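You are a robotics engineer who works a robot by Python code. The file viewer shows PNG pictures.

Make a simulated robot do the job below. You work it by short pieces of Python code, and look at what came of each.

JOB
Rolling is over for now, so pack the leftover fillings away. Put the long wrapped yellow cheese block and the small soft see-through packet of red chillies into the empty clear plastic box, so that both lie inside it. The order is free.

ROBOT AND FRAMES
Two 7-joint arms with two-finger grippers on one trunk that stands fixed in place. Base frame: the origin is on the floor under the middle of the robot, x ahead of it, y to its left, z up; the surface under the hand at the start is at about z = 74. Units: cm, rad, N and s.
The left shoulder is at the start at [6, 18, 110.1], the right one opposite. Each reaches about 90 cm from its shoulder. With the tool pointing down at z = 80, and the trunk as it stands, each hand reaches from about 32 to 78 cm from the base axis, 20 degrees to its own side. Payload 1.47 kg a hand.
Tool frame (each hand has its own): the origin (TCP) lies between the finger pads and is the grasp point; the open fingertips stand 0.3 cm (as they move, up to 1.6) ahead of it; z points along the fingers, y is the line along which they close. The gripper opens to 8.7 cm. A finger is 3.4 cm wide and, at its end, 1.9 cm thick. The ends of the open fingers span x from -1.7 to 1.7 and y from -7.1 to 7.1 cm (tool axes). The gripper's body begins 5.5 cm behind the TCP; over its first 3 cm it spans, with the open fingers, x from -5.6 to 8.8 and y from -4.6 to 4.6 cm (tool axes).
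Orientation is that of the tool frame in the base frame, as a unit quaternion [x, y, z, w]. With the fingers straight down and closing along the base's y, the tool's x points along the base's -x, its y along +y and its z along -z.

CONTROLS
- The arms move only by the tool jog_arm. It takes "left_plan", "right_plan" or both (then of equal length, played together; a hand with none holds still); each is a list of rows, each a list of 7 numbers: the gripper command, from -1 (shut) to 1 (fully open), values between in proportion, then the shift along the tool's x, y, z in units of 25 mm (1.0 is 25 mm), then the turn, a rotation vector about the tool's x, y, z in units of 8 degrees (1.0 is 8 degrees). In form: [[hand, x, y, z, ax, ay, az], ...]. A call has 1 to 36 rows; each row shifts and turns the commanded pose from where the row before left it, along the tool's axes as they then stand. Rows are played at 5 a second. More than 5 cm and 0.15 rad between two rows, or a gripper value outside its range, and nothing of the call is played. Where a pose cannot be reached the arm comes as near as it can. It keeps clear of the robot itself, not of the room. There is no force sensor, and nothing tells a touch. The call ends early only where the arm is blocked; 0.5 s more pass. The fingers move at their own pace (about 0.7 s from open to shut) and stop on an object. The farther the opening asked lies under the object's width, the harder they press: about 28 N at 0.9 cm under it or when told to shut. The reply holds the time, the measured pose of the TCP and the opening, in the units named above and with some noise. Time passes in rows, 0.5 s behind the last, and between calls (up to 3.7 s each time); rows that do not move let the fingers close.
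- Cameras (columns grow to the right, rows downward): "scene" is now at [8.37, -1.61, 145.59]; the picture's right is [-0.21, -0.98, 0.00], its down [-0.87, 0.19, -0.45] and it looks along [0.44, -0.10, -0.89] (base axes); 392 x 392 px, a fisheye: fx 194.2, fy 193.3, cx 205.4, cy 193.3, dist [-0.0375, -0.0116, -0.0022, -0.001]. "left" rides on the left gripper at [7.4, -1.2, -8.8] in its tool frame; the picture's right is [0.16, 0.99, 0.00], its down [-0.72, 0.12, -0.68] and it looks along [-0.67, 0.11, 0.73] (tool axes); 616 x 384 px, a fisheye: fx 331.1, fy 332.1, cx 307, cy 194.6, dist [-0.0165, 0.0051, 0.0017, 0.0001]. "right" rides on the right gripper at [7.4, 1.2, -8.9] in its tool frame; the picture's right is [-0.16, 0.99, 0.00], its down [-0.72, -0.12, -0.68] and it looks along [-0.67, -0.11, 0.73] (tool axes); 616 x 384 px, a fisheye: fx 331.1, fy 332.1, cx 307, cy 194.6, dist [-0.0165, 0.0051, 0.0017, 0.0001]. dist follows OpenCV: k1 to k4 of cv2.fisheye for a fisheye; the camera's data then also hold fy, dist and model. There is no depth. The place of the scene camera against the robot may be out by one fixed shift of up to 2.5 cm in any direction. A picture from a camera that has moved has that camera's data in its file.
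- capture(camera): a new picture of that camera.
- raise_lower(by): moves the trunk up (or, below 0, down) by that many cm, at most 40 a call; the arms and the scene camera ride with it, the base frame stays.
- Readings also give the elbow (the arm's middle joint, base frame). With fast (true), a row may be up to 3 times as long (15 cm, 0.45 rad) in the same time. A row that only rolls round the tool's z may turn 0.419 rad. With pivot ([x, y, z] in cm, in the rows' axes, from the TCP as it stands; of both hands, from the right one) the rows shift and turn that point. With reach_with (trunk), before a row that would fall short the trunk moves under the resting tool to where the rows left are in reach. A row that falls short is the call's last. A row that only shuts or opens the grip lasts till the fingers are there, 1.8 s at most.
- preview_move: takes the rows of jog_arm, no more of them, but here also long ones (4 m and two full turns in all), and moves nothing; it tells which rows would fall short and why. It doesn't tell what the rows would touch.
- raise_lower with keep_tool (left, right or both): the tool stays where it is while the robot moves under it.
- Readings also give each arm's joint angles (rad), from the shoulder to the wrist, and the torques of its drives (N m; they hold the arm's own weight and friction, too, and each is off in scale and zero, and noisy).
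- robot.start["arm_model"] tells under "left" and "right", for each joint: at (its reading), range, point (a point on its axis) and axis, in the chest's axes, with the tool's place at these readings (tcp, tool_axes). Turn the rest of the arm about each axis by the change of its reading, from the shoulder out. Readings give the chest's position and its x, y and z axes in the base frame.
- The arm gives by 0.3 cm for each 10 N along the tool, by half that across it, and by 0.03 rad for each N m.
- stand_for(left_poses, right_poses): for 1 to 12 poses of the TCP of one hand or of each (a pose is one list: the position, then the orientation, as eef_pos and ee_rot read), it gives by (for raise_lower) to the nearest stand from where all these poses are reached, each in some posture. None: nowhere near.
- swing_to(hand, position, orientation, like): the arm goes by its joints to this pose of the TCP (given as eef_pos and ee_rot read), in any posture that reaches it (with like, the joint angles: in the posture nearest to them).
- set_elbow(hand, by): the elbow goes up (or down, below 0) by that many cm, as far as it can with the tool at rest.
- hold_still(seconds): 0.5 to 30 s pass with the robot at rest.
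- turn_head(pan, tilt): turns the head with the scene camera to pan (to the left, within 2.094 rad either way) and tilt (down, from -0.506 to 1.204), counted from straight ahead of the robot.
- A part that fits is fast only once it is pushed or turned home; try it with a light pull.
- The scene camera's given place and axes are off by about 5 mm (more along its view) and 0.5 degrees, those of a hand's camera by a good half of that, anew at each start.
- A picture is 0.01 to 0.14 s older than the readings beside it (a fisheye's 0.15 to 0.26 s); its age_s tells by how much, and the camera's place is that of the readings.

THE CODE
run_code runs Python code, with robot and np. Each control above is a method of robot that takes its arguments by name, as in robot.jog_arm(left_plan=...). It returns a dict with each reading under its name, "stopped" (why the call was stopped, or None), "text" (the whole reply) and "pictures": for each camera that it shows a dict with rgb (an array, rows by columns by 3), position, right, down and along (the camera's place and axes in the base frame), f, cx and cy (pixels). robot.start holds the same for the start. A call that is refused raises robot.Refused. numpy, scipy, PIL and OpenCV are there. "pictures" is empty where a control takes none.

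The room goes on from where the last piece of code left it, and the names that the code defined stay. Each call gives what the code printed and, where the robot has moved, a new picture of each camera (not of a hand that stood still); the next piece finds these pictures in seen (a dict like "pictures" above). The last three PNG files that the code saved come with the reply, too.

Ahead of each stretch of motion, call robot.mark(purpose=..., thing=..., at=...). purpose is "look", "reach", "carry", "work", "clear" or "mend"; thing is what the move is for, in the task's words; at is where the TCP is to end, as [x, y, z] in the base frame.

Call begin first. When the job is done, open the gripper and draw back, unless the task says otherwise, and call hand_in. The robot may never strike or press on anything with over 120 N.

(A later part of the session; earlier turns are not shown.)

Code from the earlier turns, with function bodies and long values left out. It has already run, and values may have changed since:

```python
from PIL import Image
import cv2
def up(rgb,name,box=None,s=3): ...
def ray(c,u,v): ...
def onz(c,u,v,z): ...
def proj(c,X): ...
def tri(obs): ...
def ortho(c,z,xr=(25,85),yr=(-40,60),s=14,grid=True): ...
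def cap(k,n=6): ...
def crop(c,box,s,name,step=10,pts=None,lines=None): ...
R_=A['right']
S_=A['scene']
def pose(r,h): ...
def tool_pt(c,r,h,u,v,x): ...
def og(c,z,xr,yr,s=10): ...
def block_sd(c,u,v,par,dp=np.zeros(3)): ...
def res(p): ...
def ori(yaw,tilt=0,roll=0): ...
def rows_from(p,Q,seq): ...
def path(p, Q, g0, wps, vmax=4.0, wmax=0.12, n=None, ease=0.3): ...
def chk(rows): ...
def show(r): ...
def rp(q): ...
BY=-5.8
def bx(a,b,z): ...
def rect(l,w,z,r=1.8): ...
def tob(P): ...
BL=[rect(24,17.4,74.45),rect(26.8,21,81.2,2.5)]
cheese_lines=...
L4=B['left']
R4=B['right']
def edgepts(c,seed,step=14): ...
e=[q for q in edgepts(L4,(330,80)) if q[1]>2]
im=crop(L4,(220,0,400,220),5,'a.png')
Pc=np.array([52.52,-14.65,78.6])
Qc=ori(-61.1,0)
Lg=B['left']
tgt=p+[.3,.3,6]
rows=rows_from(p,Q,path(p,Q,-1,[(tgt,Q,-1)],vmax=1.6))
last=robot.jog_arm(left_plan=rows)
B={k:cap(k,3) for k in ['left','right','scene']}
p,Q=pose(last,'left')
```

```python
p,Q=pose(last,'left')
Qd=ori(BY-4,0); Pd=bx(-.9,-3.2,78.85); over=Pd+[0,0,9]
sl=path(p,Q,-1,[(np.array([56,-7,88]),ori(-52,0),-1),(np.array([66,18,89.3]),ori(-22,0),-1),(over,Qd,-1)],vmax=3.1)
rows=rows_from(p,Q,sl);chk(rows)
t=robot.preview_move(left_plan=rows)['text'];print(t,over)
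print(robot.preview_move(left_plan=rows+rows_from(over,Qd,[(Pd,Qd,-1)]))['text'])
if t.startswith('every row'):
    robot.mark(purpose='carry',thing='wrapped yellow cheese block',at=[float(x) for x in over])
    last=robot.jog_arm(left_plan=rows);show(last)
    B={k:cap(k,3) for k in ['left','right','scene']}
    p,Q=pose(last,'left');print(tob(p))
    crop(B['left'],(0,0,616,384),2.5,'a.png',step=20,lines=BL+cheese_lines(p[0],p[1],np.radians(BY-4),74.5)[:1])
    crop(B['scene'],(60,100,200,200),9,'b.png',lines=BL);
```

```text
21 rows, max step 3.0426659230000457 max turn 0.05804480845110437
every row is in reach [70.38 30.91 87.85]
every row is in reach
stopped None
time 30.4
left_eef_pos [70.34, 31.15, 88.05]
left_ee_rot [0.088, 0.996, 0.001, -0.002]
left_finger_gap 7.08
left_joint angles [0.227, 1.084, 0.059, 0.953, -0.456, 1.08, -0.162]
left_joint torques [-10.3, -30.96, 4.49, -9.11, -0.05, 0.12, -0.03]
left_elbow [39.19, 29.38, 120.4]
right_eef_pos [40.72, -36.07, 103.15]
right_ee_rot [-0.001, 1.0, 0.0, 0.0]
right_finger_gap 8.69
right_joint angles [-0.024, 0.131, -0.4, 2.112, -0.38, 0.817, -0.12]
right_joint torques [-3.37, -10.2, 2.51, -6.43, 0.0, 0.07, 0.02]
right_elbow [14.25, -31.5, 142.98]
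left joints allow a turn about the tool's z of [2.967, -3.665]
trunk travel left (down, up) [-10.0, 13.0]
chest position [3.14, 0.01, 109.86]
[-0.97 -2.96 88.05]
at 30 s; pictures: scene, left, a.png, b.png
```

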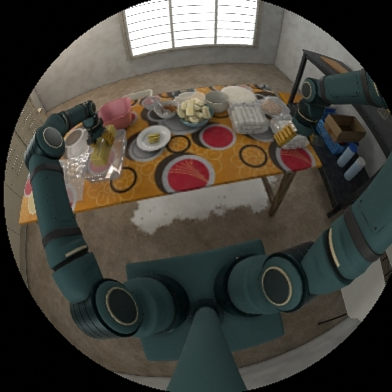

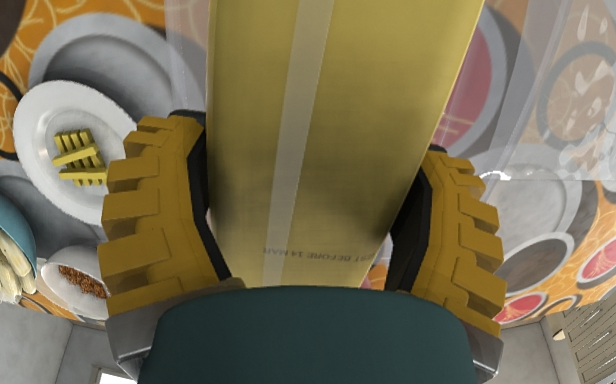

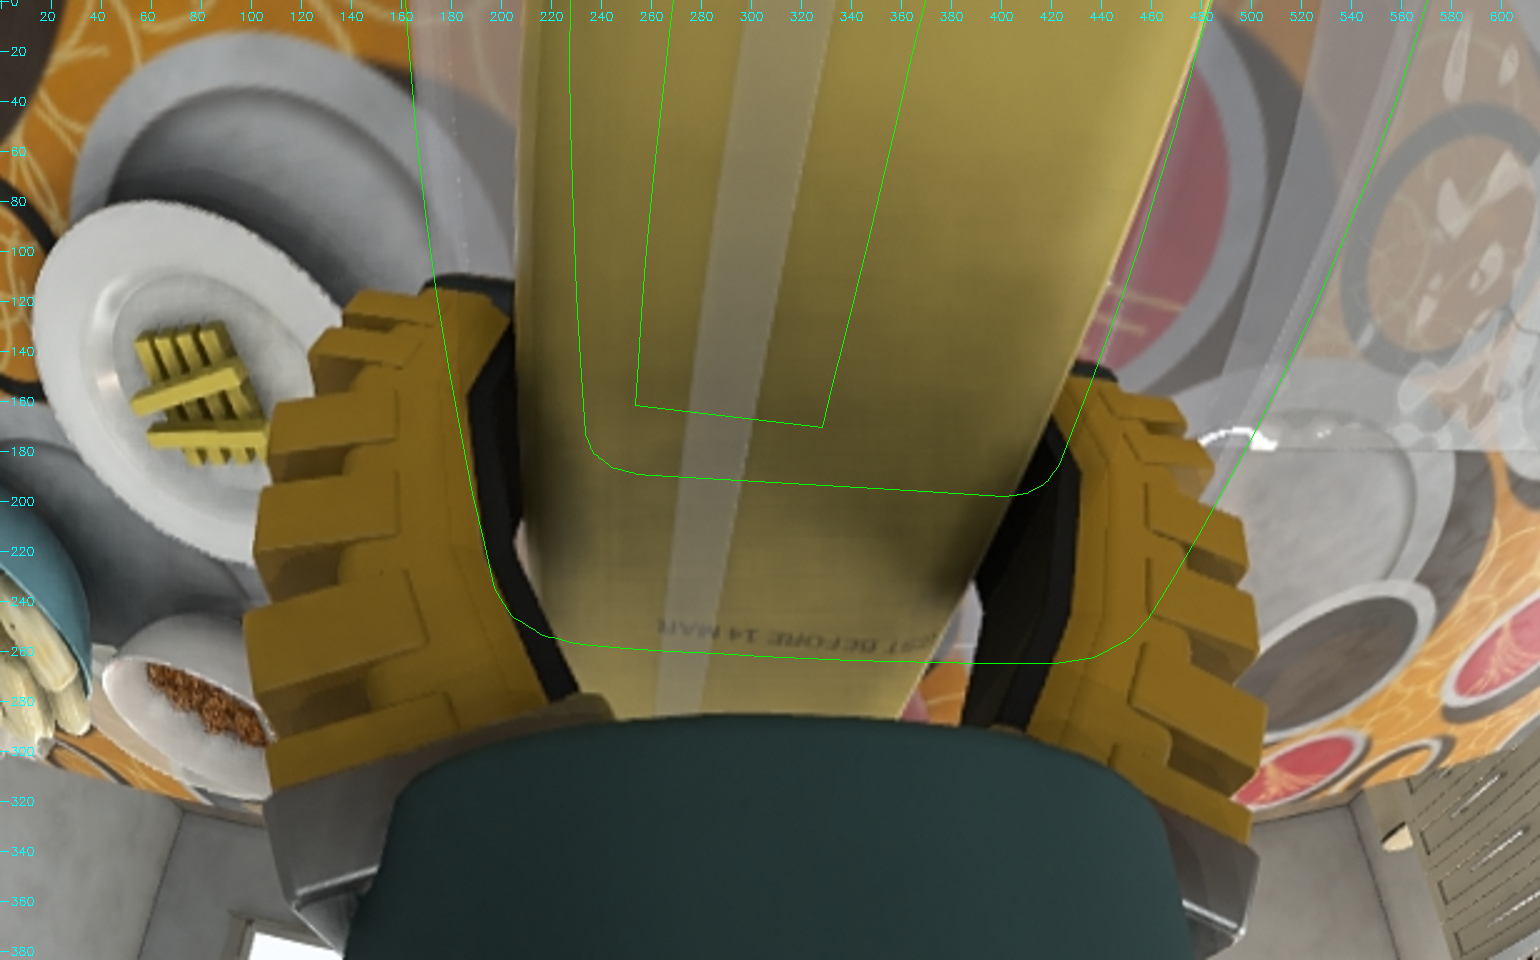

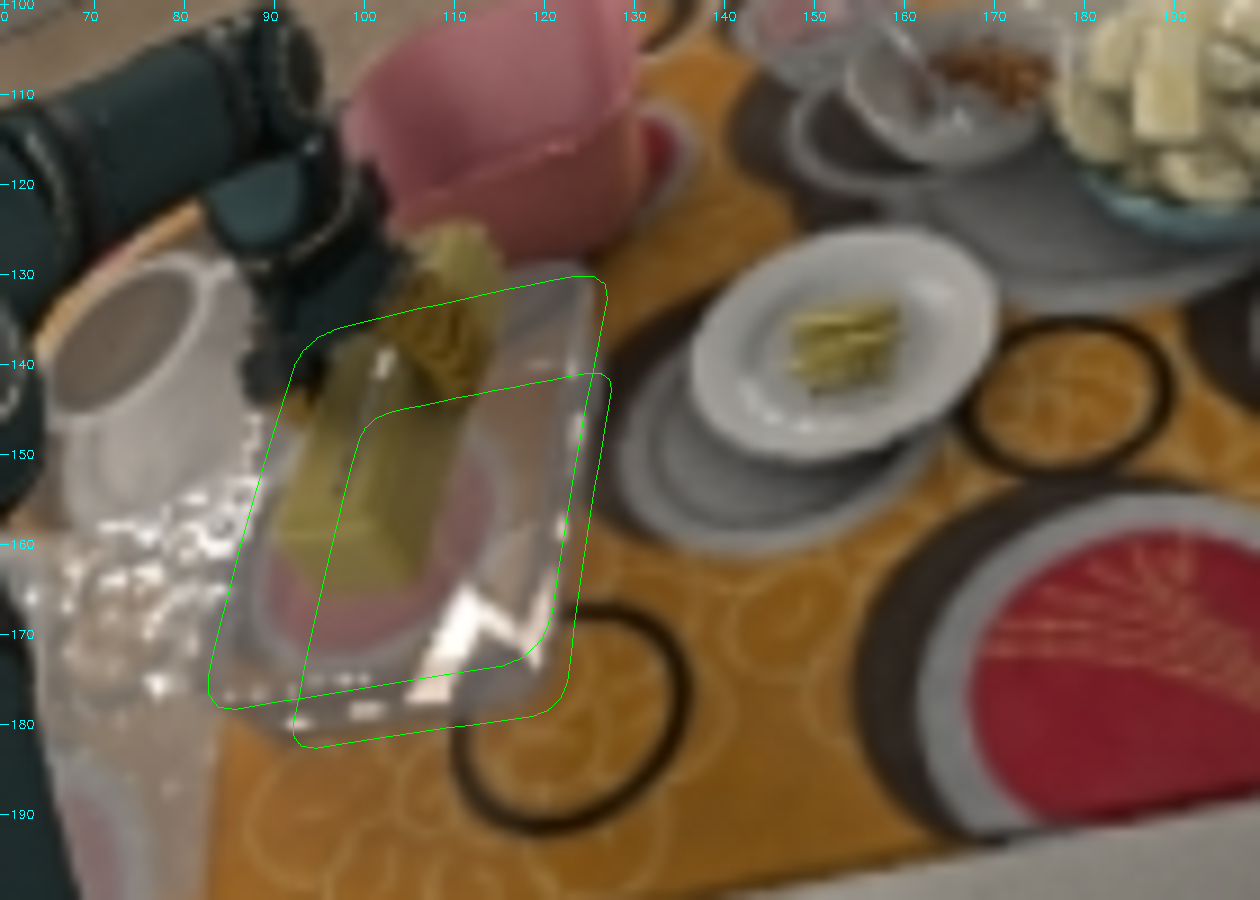

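```python
p,Q=pose(last,'left')
Pd=bx(-.85,-3.25,78.75)
rows=rows_from(p,Q,path(p,Q,-1,[(bx(-.7,-3.35,82.5),Qd,-1),(Pd,Qd,-1)],vmax=1.6));chk(rows)
robot.mark(purpose='carry',thing='wrapped yellow cheese block',at=[float(x) for x in Pd])
last=robot.jog_arm(left_plan=rows);show(last)
B={k:cap(k,3) for k in ['left','right','scene']}
p,Q=pose(last,'left');print(tob(p))
crop(B['left'],(0,0,616,384),2.5,'a.png',step=20,lines=BL)
crop(B['scene'],(60,100,200,200),9,'b.png');
crop(B['right'],(516,100,616,300),5,'c.png');
```

```text
8 rows, max step 1.4892893518805597 max turn 0.0018336540642956514
stopped None
time 32.3
left_eef_pos [70.48, 30.59, 79.09]
left_ee_rot [0.083, 0.997, -0.003, 0.001]
left_finger_gap 7.06
left_joint angles [0.26, 1.253, 0.045, 0.869, -0.456, 0.981, -0.166]
left_joint torques [-9.51, -27.13, 3.29, -6.99, -0.06, 0.14, -0.01]
left_elbow [40.79, 28.98, 114.3]
right_eef_pos [40.8, -35.99, 103.21]
right_ee_rot [-0.001, 1.0, 0.0, 0.0]
right_finger_gap 8.69
right_joint angles [-0.024, 0.131, -0.4, 2.112, -0.382, 0.815, -0.12]
right_joint torques [-2.91, -9.75, 2.51, -6.58, -0.07, -0.01, 0.01]
right_elbow [14.25, -31.5, 142.98]
left joints allow a turn about the tool's z of [2.967, -3.491]
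trunk travel left (down, up) [-10.0, 13.0]
chest position [3.08, -0.02, 109.87]
[-0.77 -3.51 79.09]
at 32 s; pictures: scene, left, a.png, b.png, c.png
```

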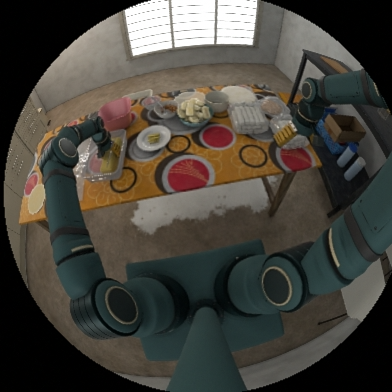

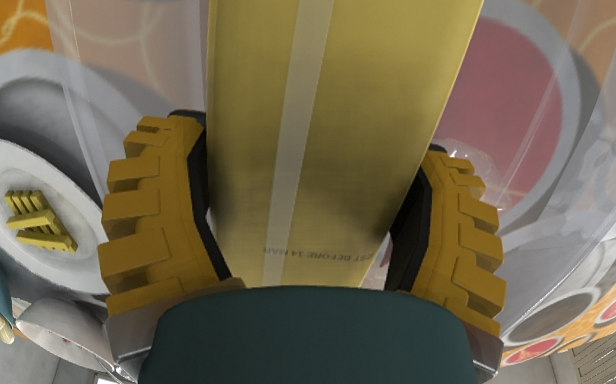

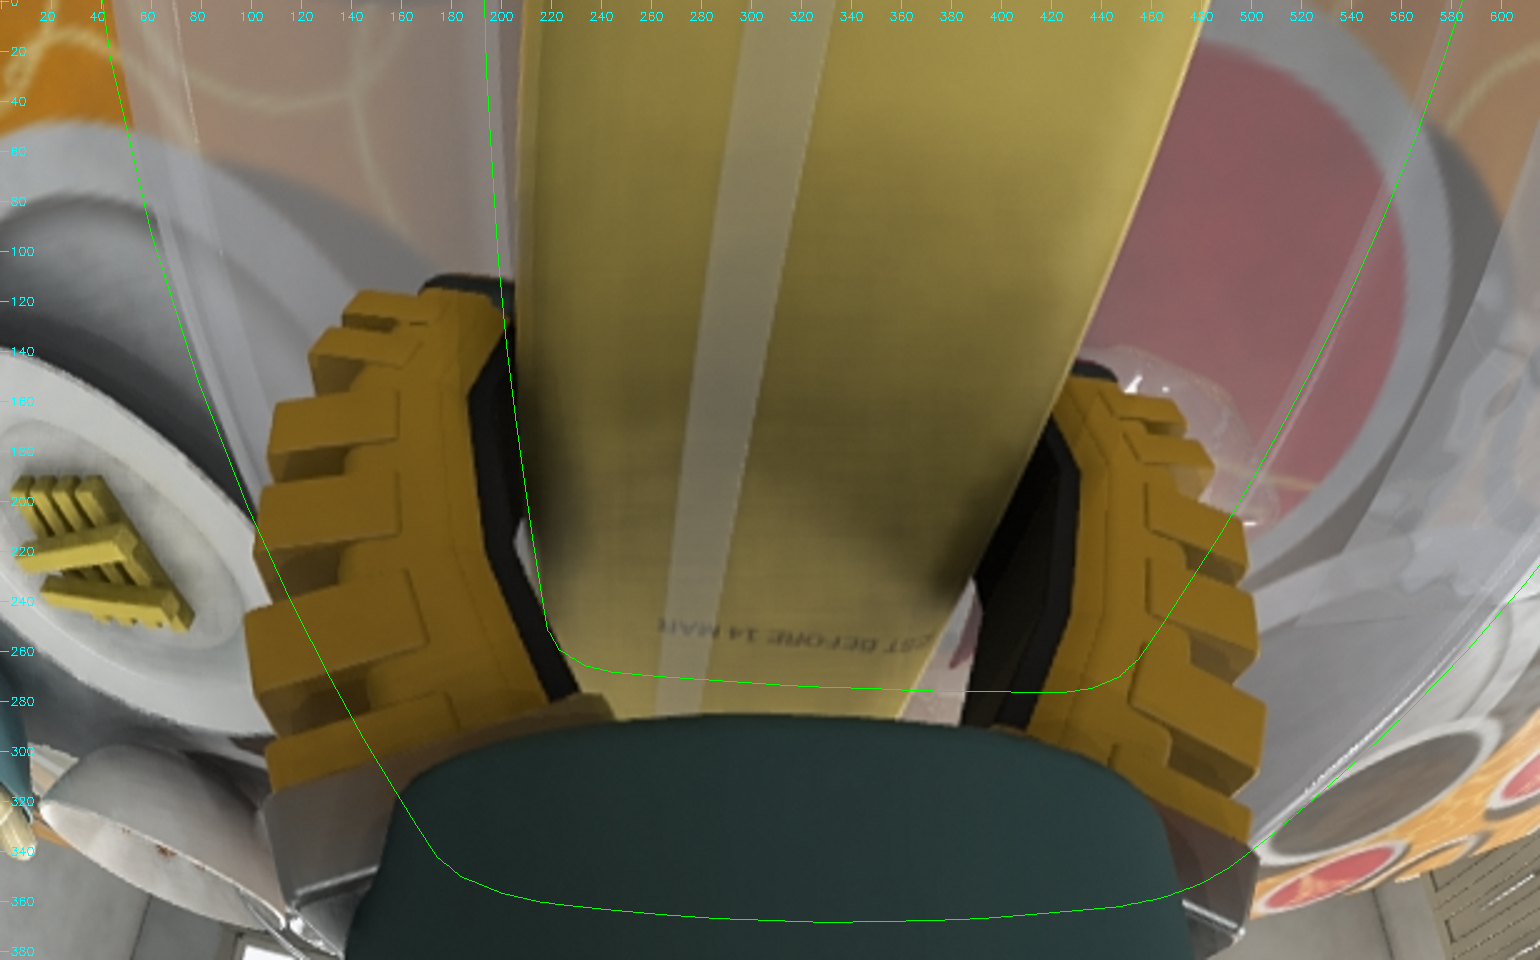

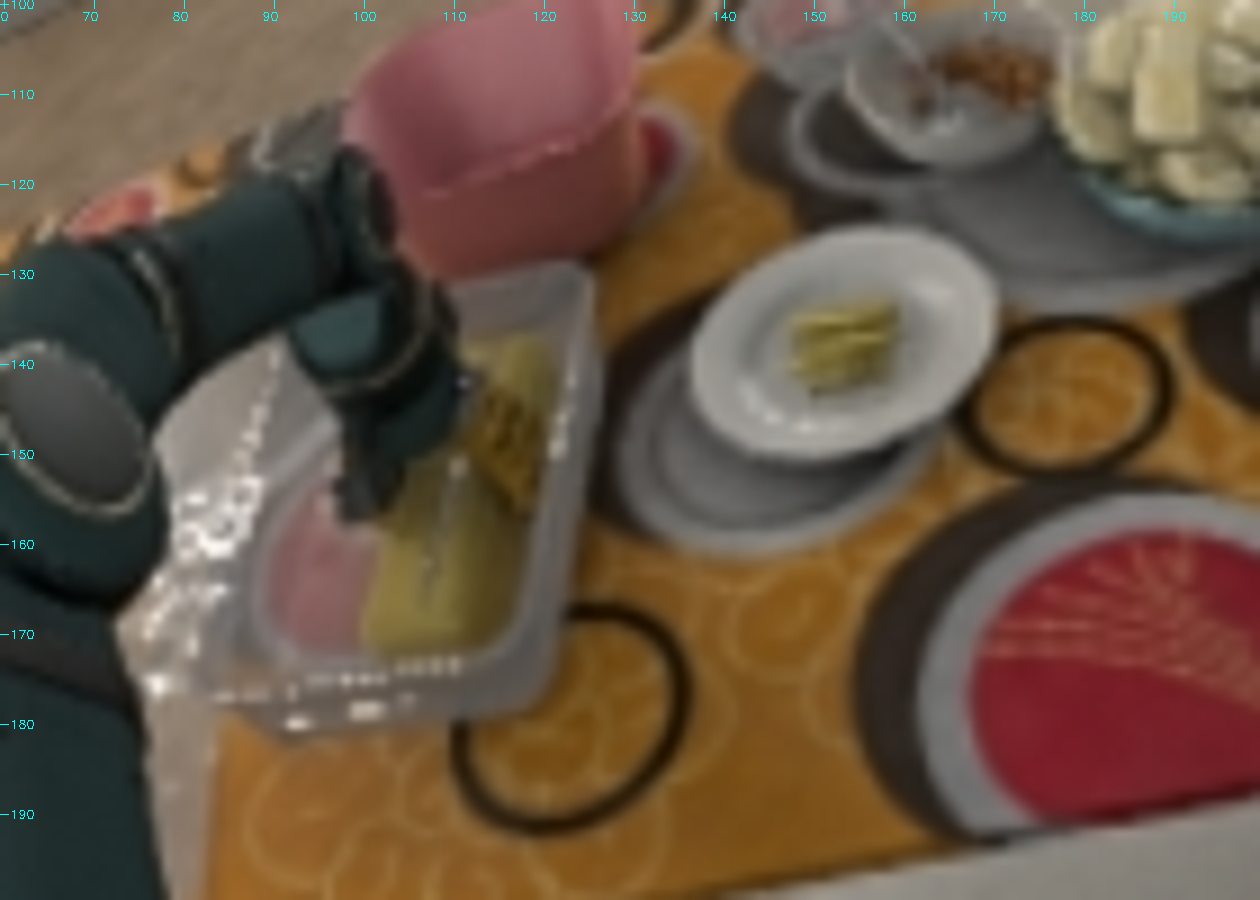

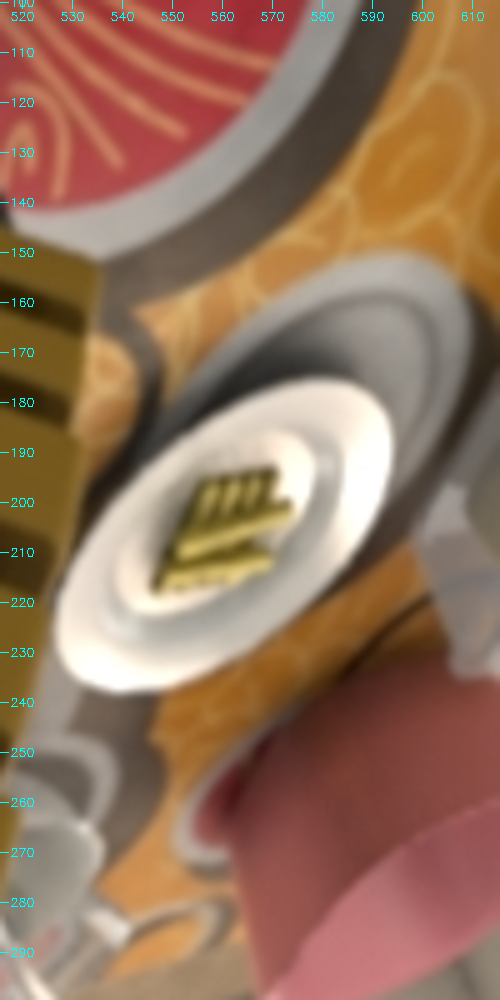

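```python
robot.mark(purpose='clear',thing='wrapped yellow cheese block',at=[float(x) for x in bx(-.8,-3.3,78.8)])
last=robot.jog_arm(left_plan=[[.53,0,0,0,0,0,0],[.53,0,.08,0,0,0,0]]);show(last)
B={k:cap(k,3) for k in ['left','scene']}
p,Q=pose(last,'left');print(tob(p))
crop(B['left'],(0,0,616,384),2.5,'a.png',step=20,lines=BL);
```

```text
stopped None
time 33.0
left_eef_pos [70.47, 30.52, 79.05]
left_ee_rot [0.082, 0.997, -0.001, 0.003]
left_finger_gap 6.99
left_joint angles [0.258, 1.25, 0.04, 0.873, -0.459, 0.976, -0.161]
left_joint torques [-7.22, -23.56, 3.1, -5.78, 0.2, 0.57, -0.13]
left_elbow [40.38, 28.75, 114.27]
right_eef_pos [40.81, -35.99, 103.18]
right_ee_rot [-0.001, 1.0, 0.0, 0.0]
right_finger_gap 8.69
right_joint angles [-0.024, 0.131, -0.4, 2.112, -0.38, 0.815, -0.12]
right_joint torques [-3.06, -10.33, 2.7, -6.64, -0.01, 0.05, 0.06]
right_elbow [14.25, -31.5, 142.98]
left joints allow a turn about the tool's z of [2.967, -3.491]
trunk travel left (down, up) [-10.0, 13.0]
chest position [3.1, -0.02, 109.87]
[-0.77 -3.58 79.05]
at 33 s; pictures: scene, a.png
```

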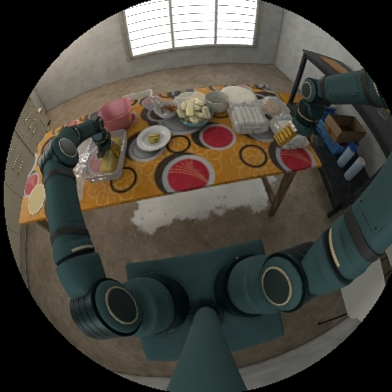

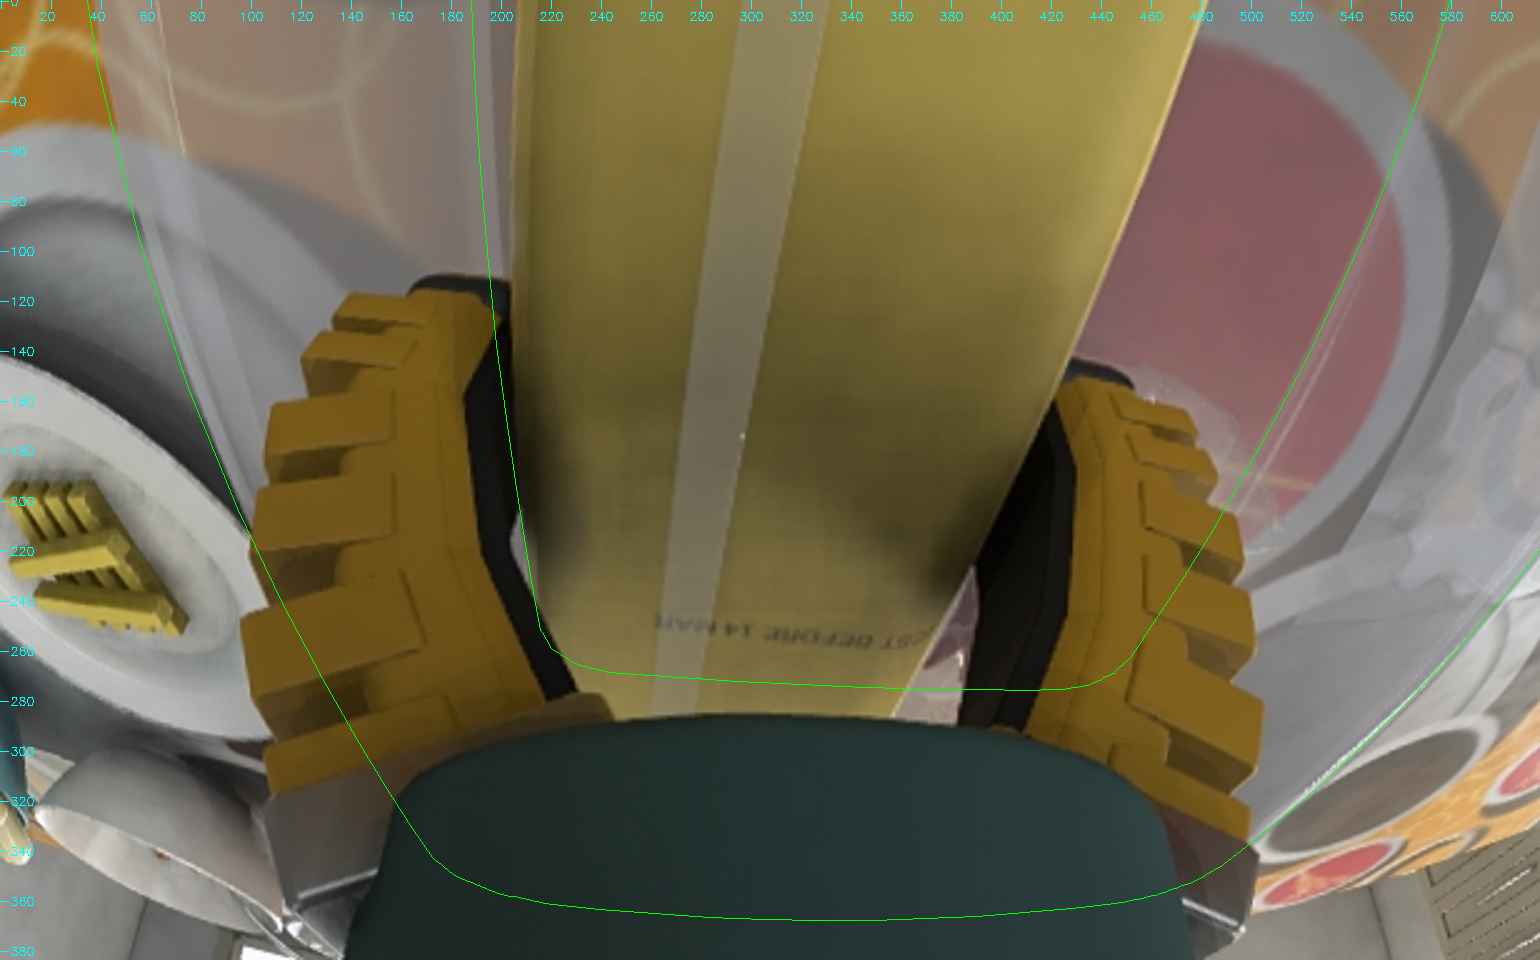

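```python
last=robot.jog_arm(left_plan=[[.61,0,.08,-.06,0,0,0],[.61,0,.06,-.1,0,0,0]]);show(last)
B={k:cap(k,3) for k in ['left','scene']}
p,Q=pose(last,'left');print(tob(p))
crop(B['left'],(0,0,616,384),2.5,'a.png',step=20,lines=BL);
```

```text
stopped None
time 34.1
left_eef_pos [70.55, 30.92, 79.16]
left_ee_rot [0.087, 0.996, -0.004, 0.0]
left_finger_gap 7.16
left_joint angles [0.264, 1.255, 0.045, 0.855, -0.456, 0.991, -0.18]
left_joint torques [-7.21, -25.35, 2.79, -6.11, -0.22, -0.05, -0.06]
left_elbow [40.69, 29.1, 114.0]
right_eef_pos [40.8, -35.98, 103.2]
right_ee_rot [-0.001, 1.0, 0.0, 0.0]
right_finger_gap 8.69
right_joint angles [-0.024, 0.131, -0.4, 2.112, -0.38, 0.815, -0.12]
right_joint torques [-3.47, -10.25, 2.62, -6.36, 0.0, 0.17, 0.08]
right_elbow [14.25, -31.5, 142.98]
left joints allow a turn about the tool's z of [2.967, -3.491]
trunk travel left (down, up) [-10.0, 13.0]
chest position [3.08, -0.01, 109.87]
[-0.73 -3.17 79.16]
at 34 s; pictures: scene, left, a.png
```

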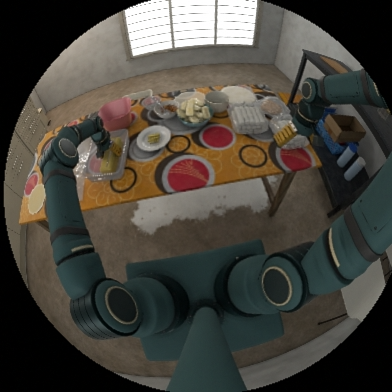

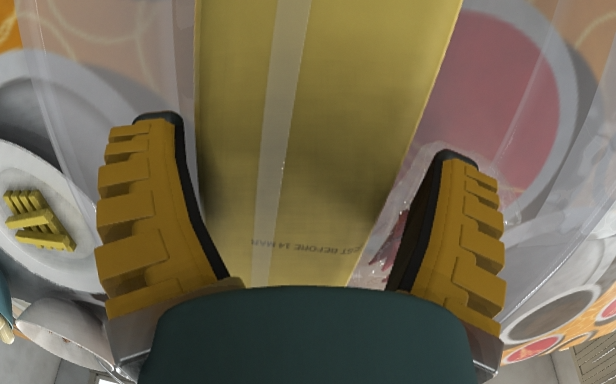

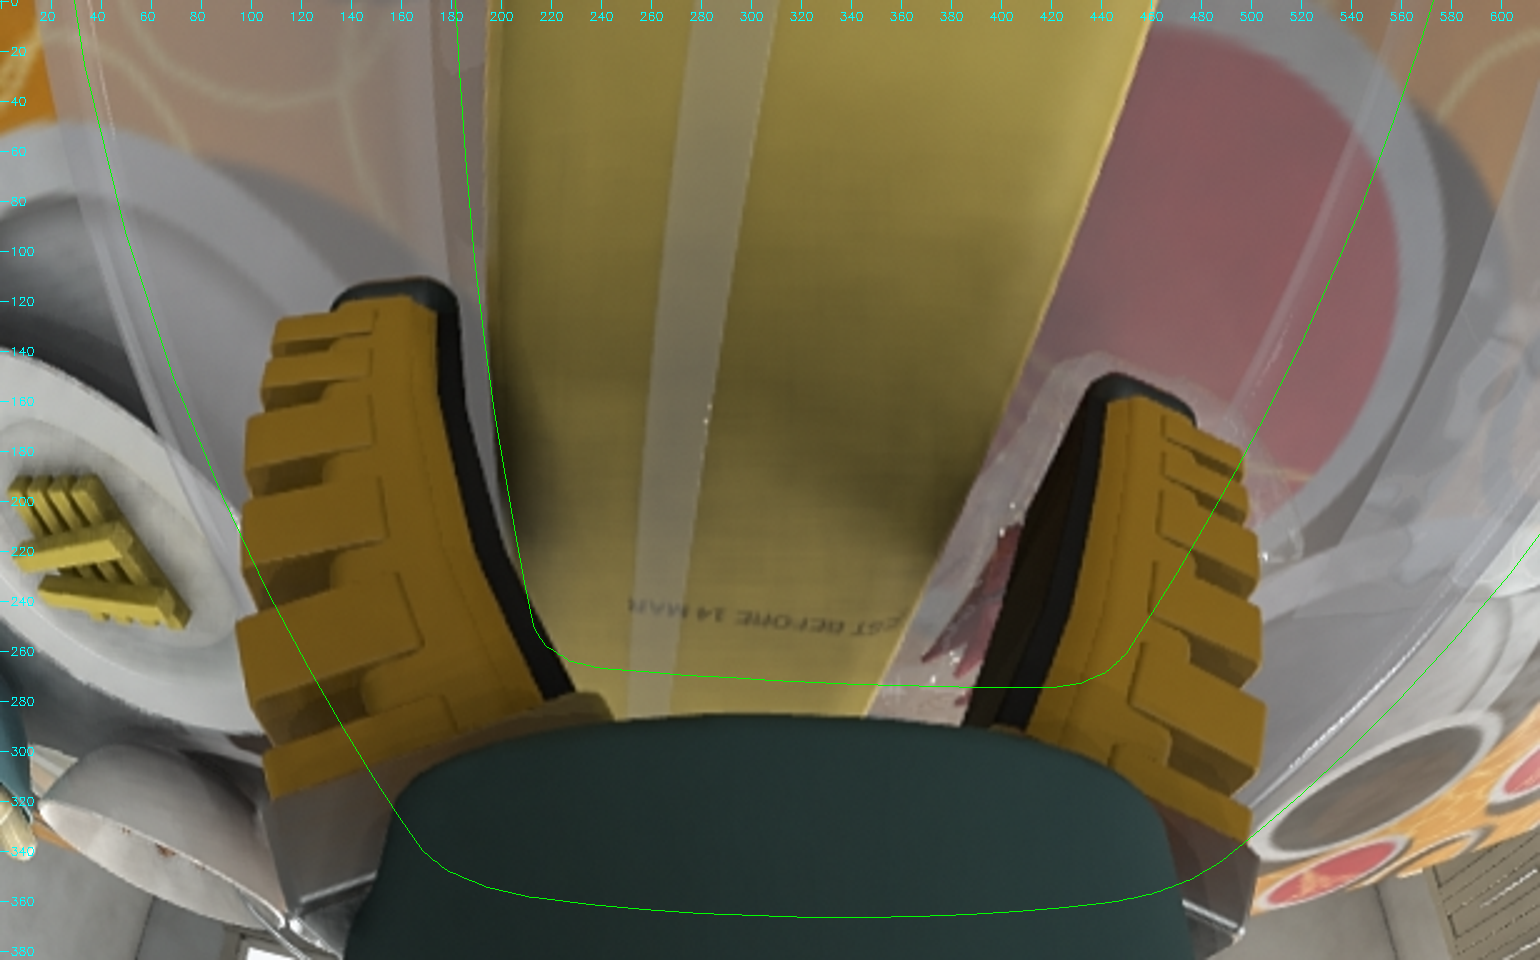

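```python
p,Q=pose(last,'left')
end=np.array([59,32,98.])
sl=path(p,Q,.61,[(p+[0,.25,5],Q,.61),(p+[-3,.6,11.5],Q,.61),(end,Q,.61)],vmax=3.0)
sl=[(a,b,(.61 if a[2]<85.5 else 1.0)) for a,b,g in sl]
rows=rows_from(p,Q,sl);chk(rows)
robot.mark(purpose='clear',thing='wrapped yellow cheese block',at=[float(x) for x in end])
last=robot.jog_arm(left_plan=rows);show(last)
B={k:cap(k,4) for k in ['left','scene','right']}
crop(B['left'],(130,0,500,300),4,'a.png',step=20,lines=BL)
Image.fromarray(np.vstack([np.array(Image.fromarray(c['rgb']).crop((10,70,340,230)).resize((1320,640),Image.BICUBIC)) for c in (S_,B['scene'])])).save('b.png')
Image.fromarray(ortho(B['left'],77,(52,92),(15,52),26)).save('c.png')
```

```text
11 rows, max step 2.8539450542491442 max turn 1.0842021724855044e-19
stopped None
time 37.5
left_eef_pos [59.12, 31.91, 97.71]
left_ee_rot [0.087, 0.996, -0.003, 0.0]
left_finger_gap 8.73
left_joint angles [0.26, 0.628, 0.087, 1.548, -0.485, 0.955, -0.084]
left_joint torques [-6.81, -20.75, 4.3, -6.14, -0.02, 0.07, 0.01]
left_elbow [29.68, 32.94, 133.76]
right_eef_pos [40.81, -35.98, 103.2]
right_ee_rot [-0.001, 1.0, 0.0, 0.0]
right_finger_gap 8.69
right_joint angles [-0.021, 0.136, -0.401, 2.115, -0.38, 0.808, -0.12]
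right_joint torques [-3.19, -10.48, 2.91, -6.69, -0.02, 0.11, 0.0]
right_elbow [14.26, -31.31, 142.98]
left joints allow a turn about the tool's z of [3.316, -4.189]
trunk travel left (down, up) [-10.0, 13.0]
chest position [2.99, -0.02, 110.2]
at 38 s; pictures: scene, left, a.png, b.png, c.png
```

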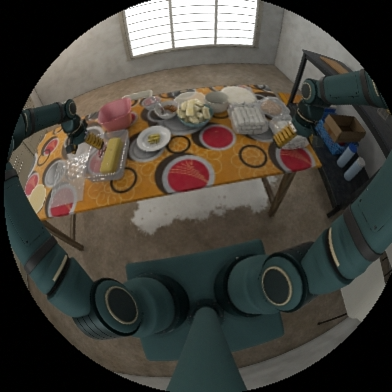

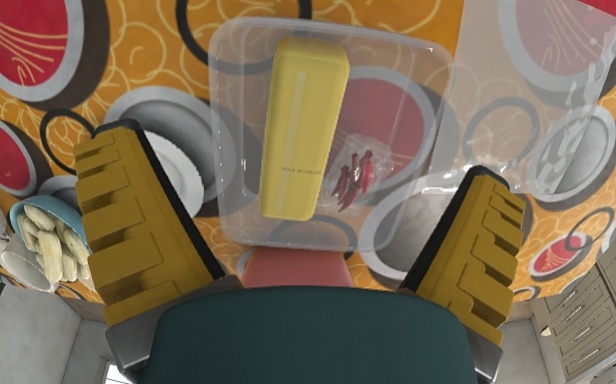

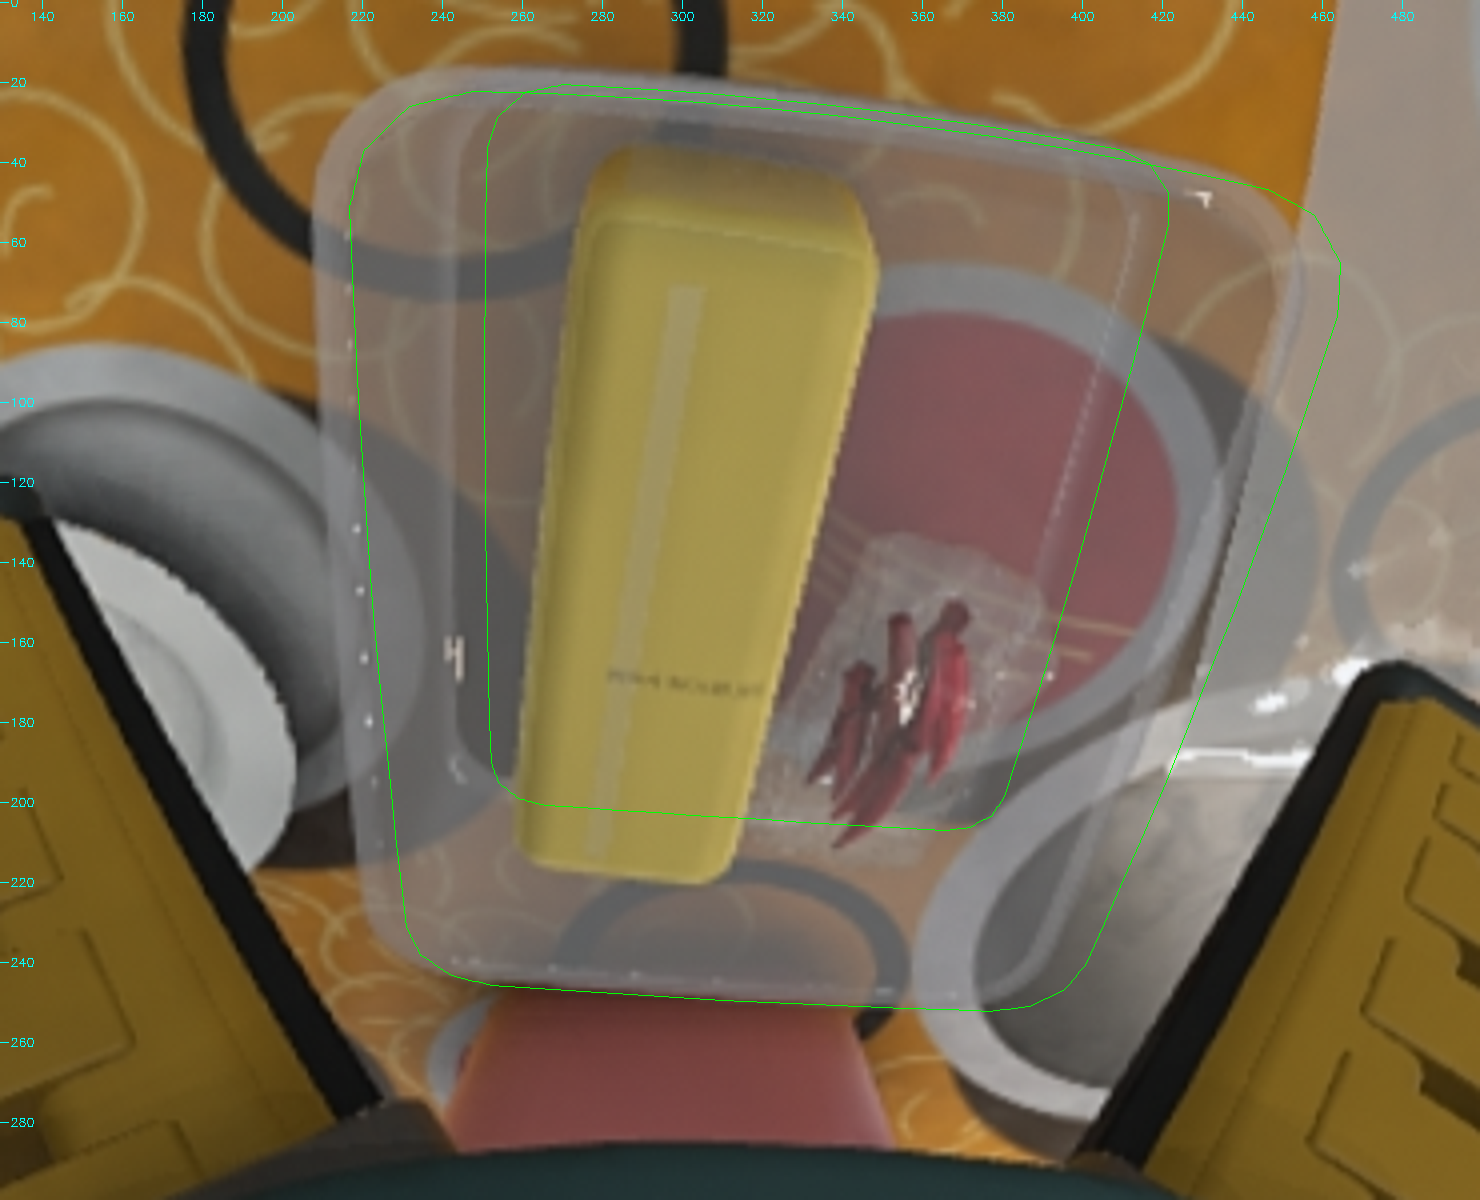

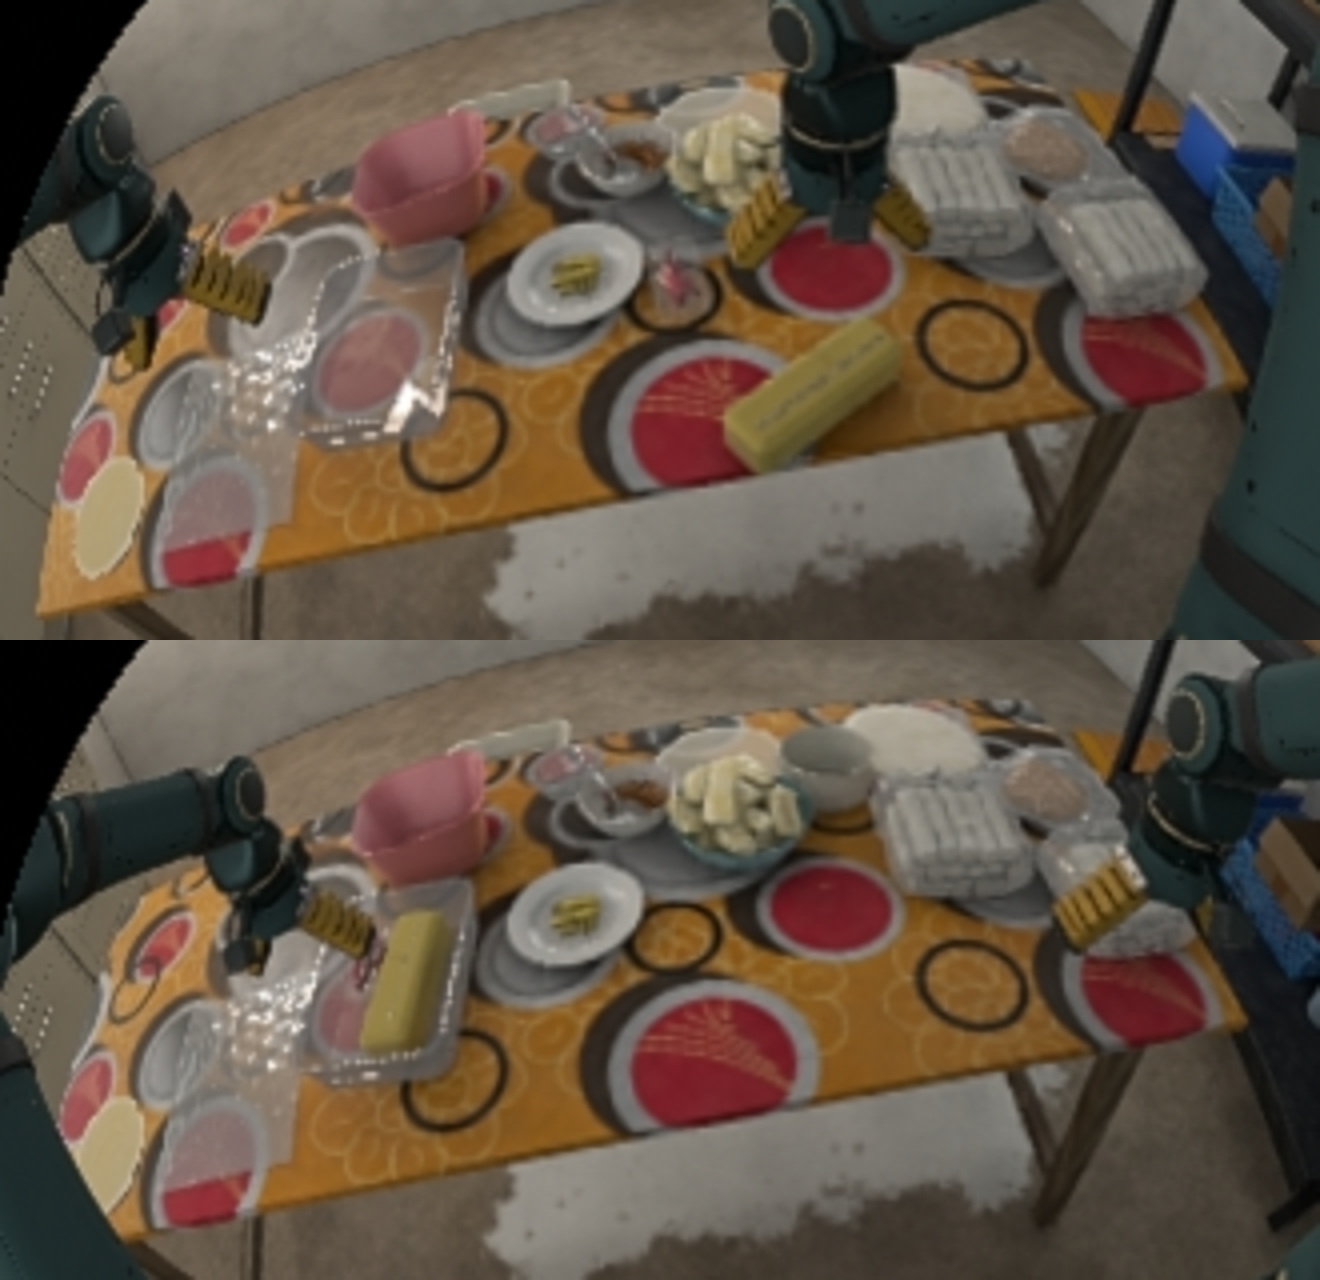

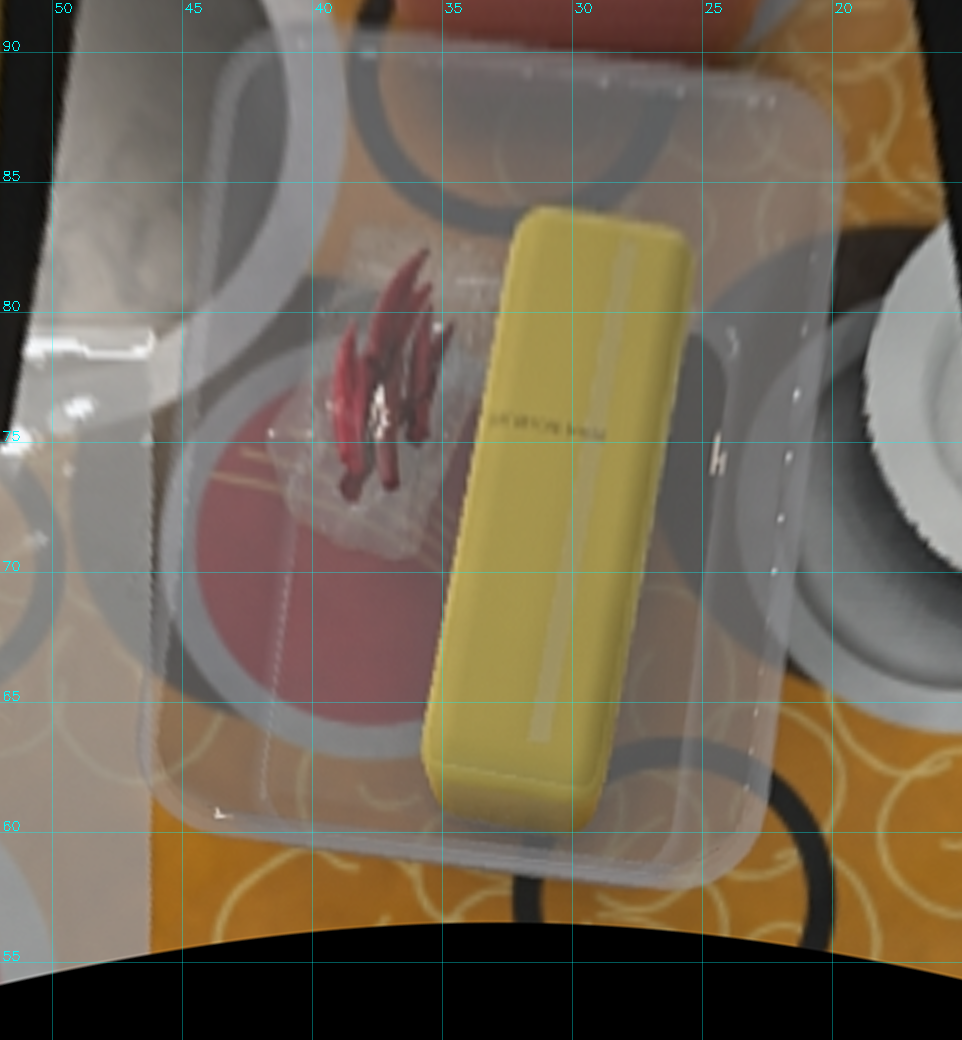

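Request:
hand_in()

```text
Handed in.
```

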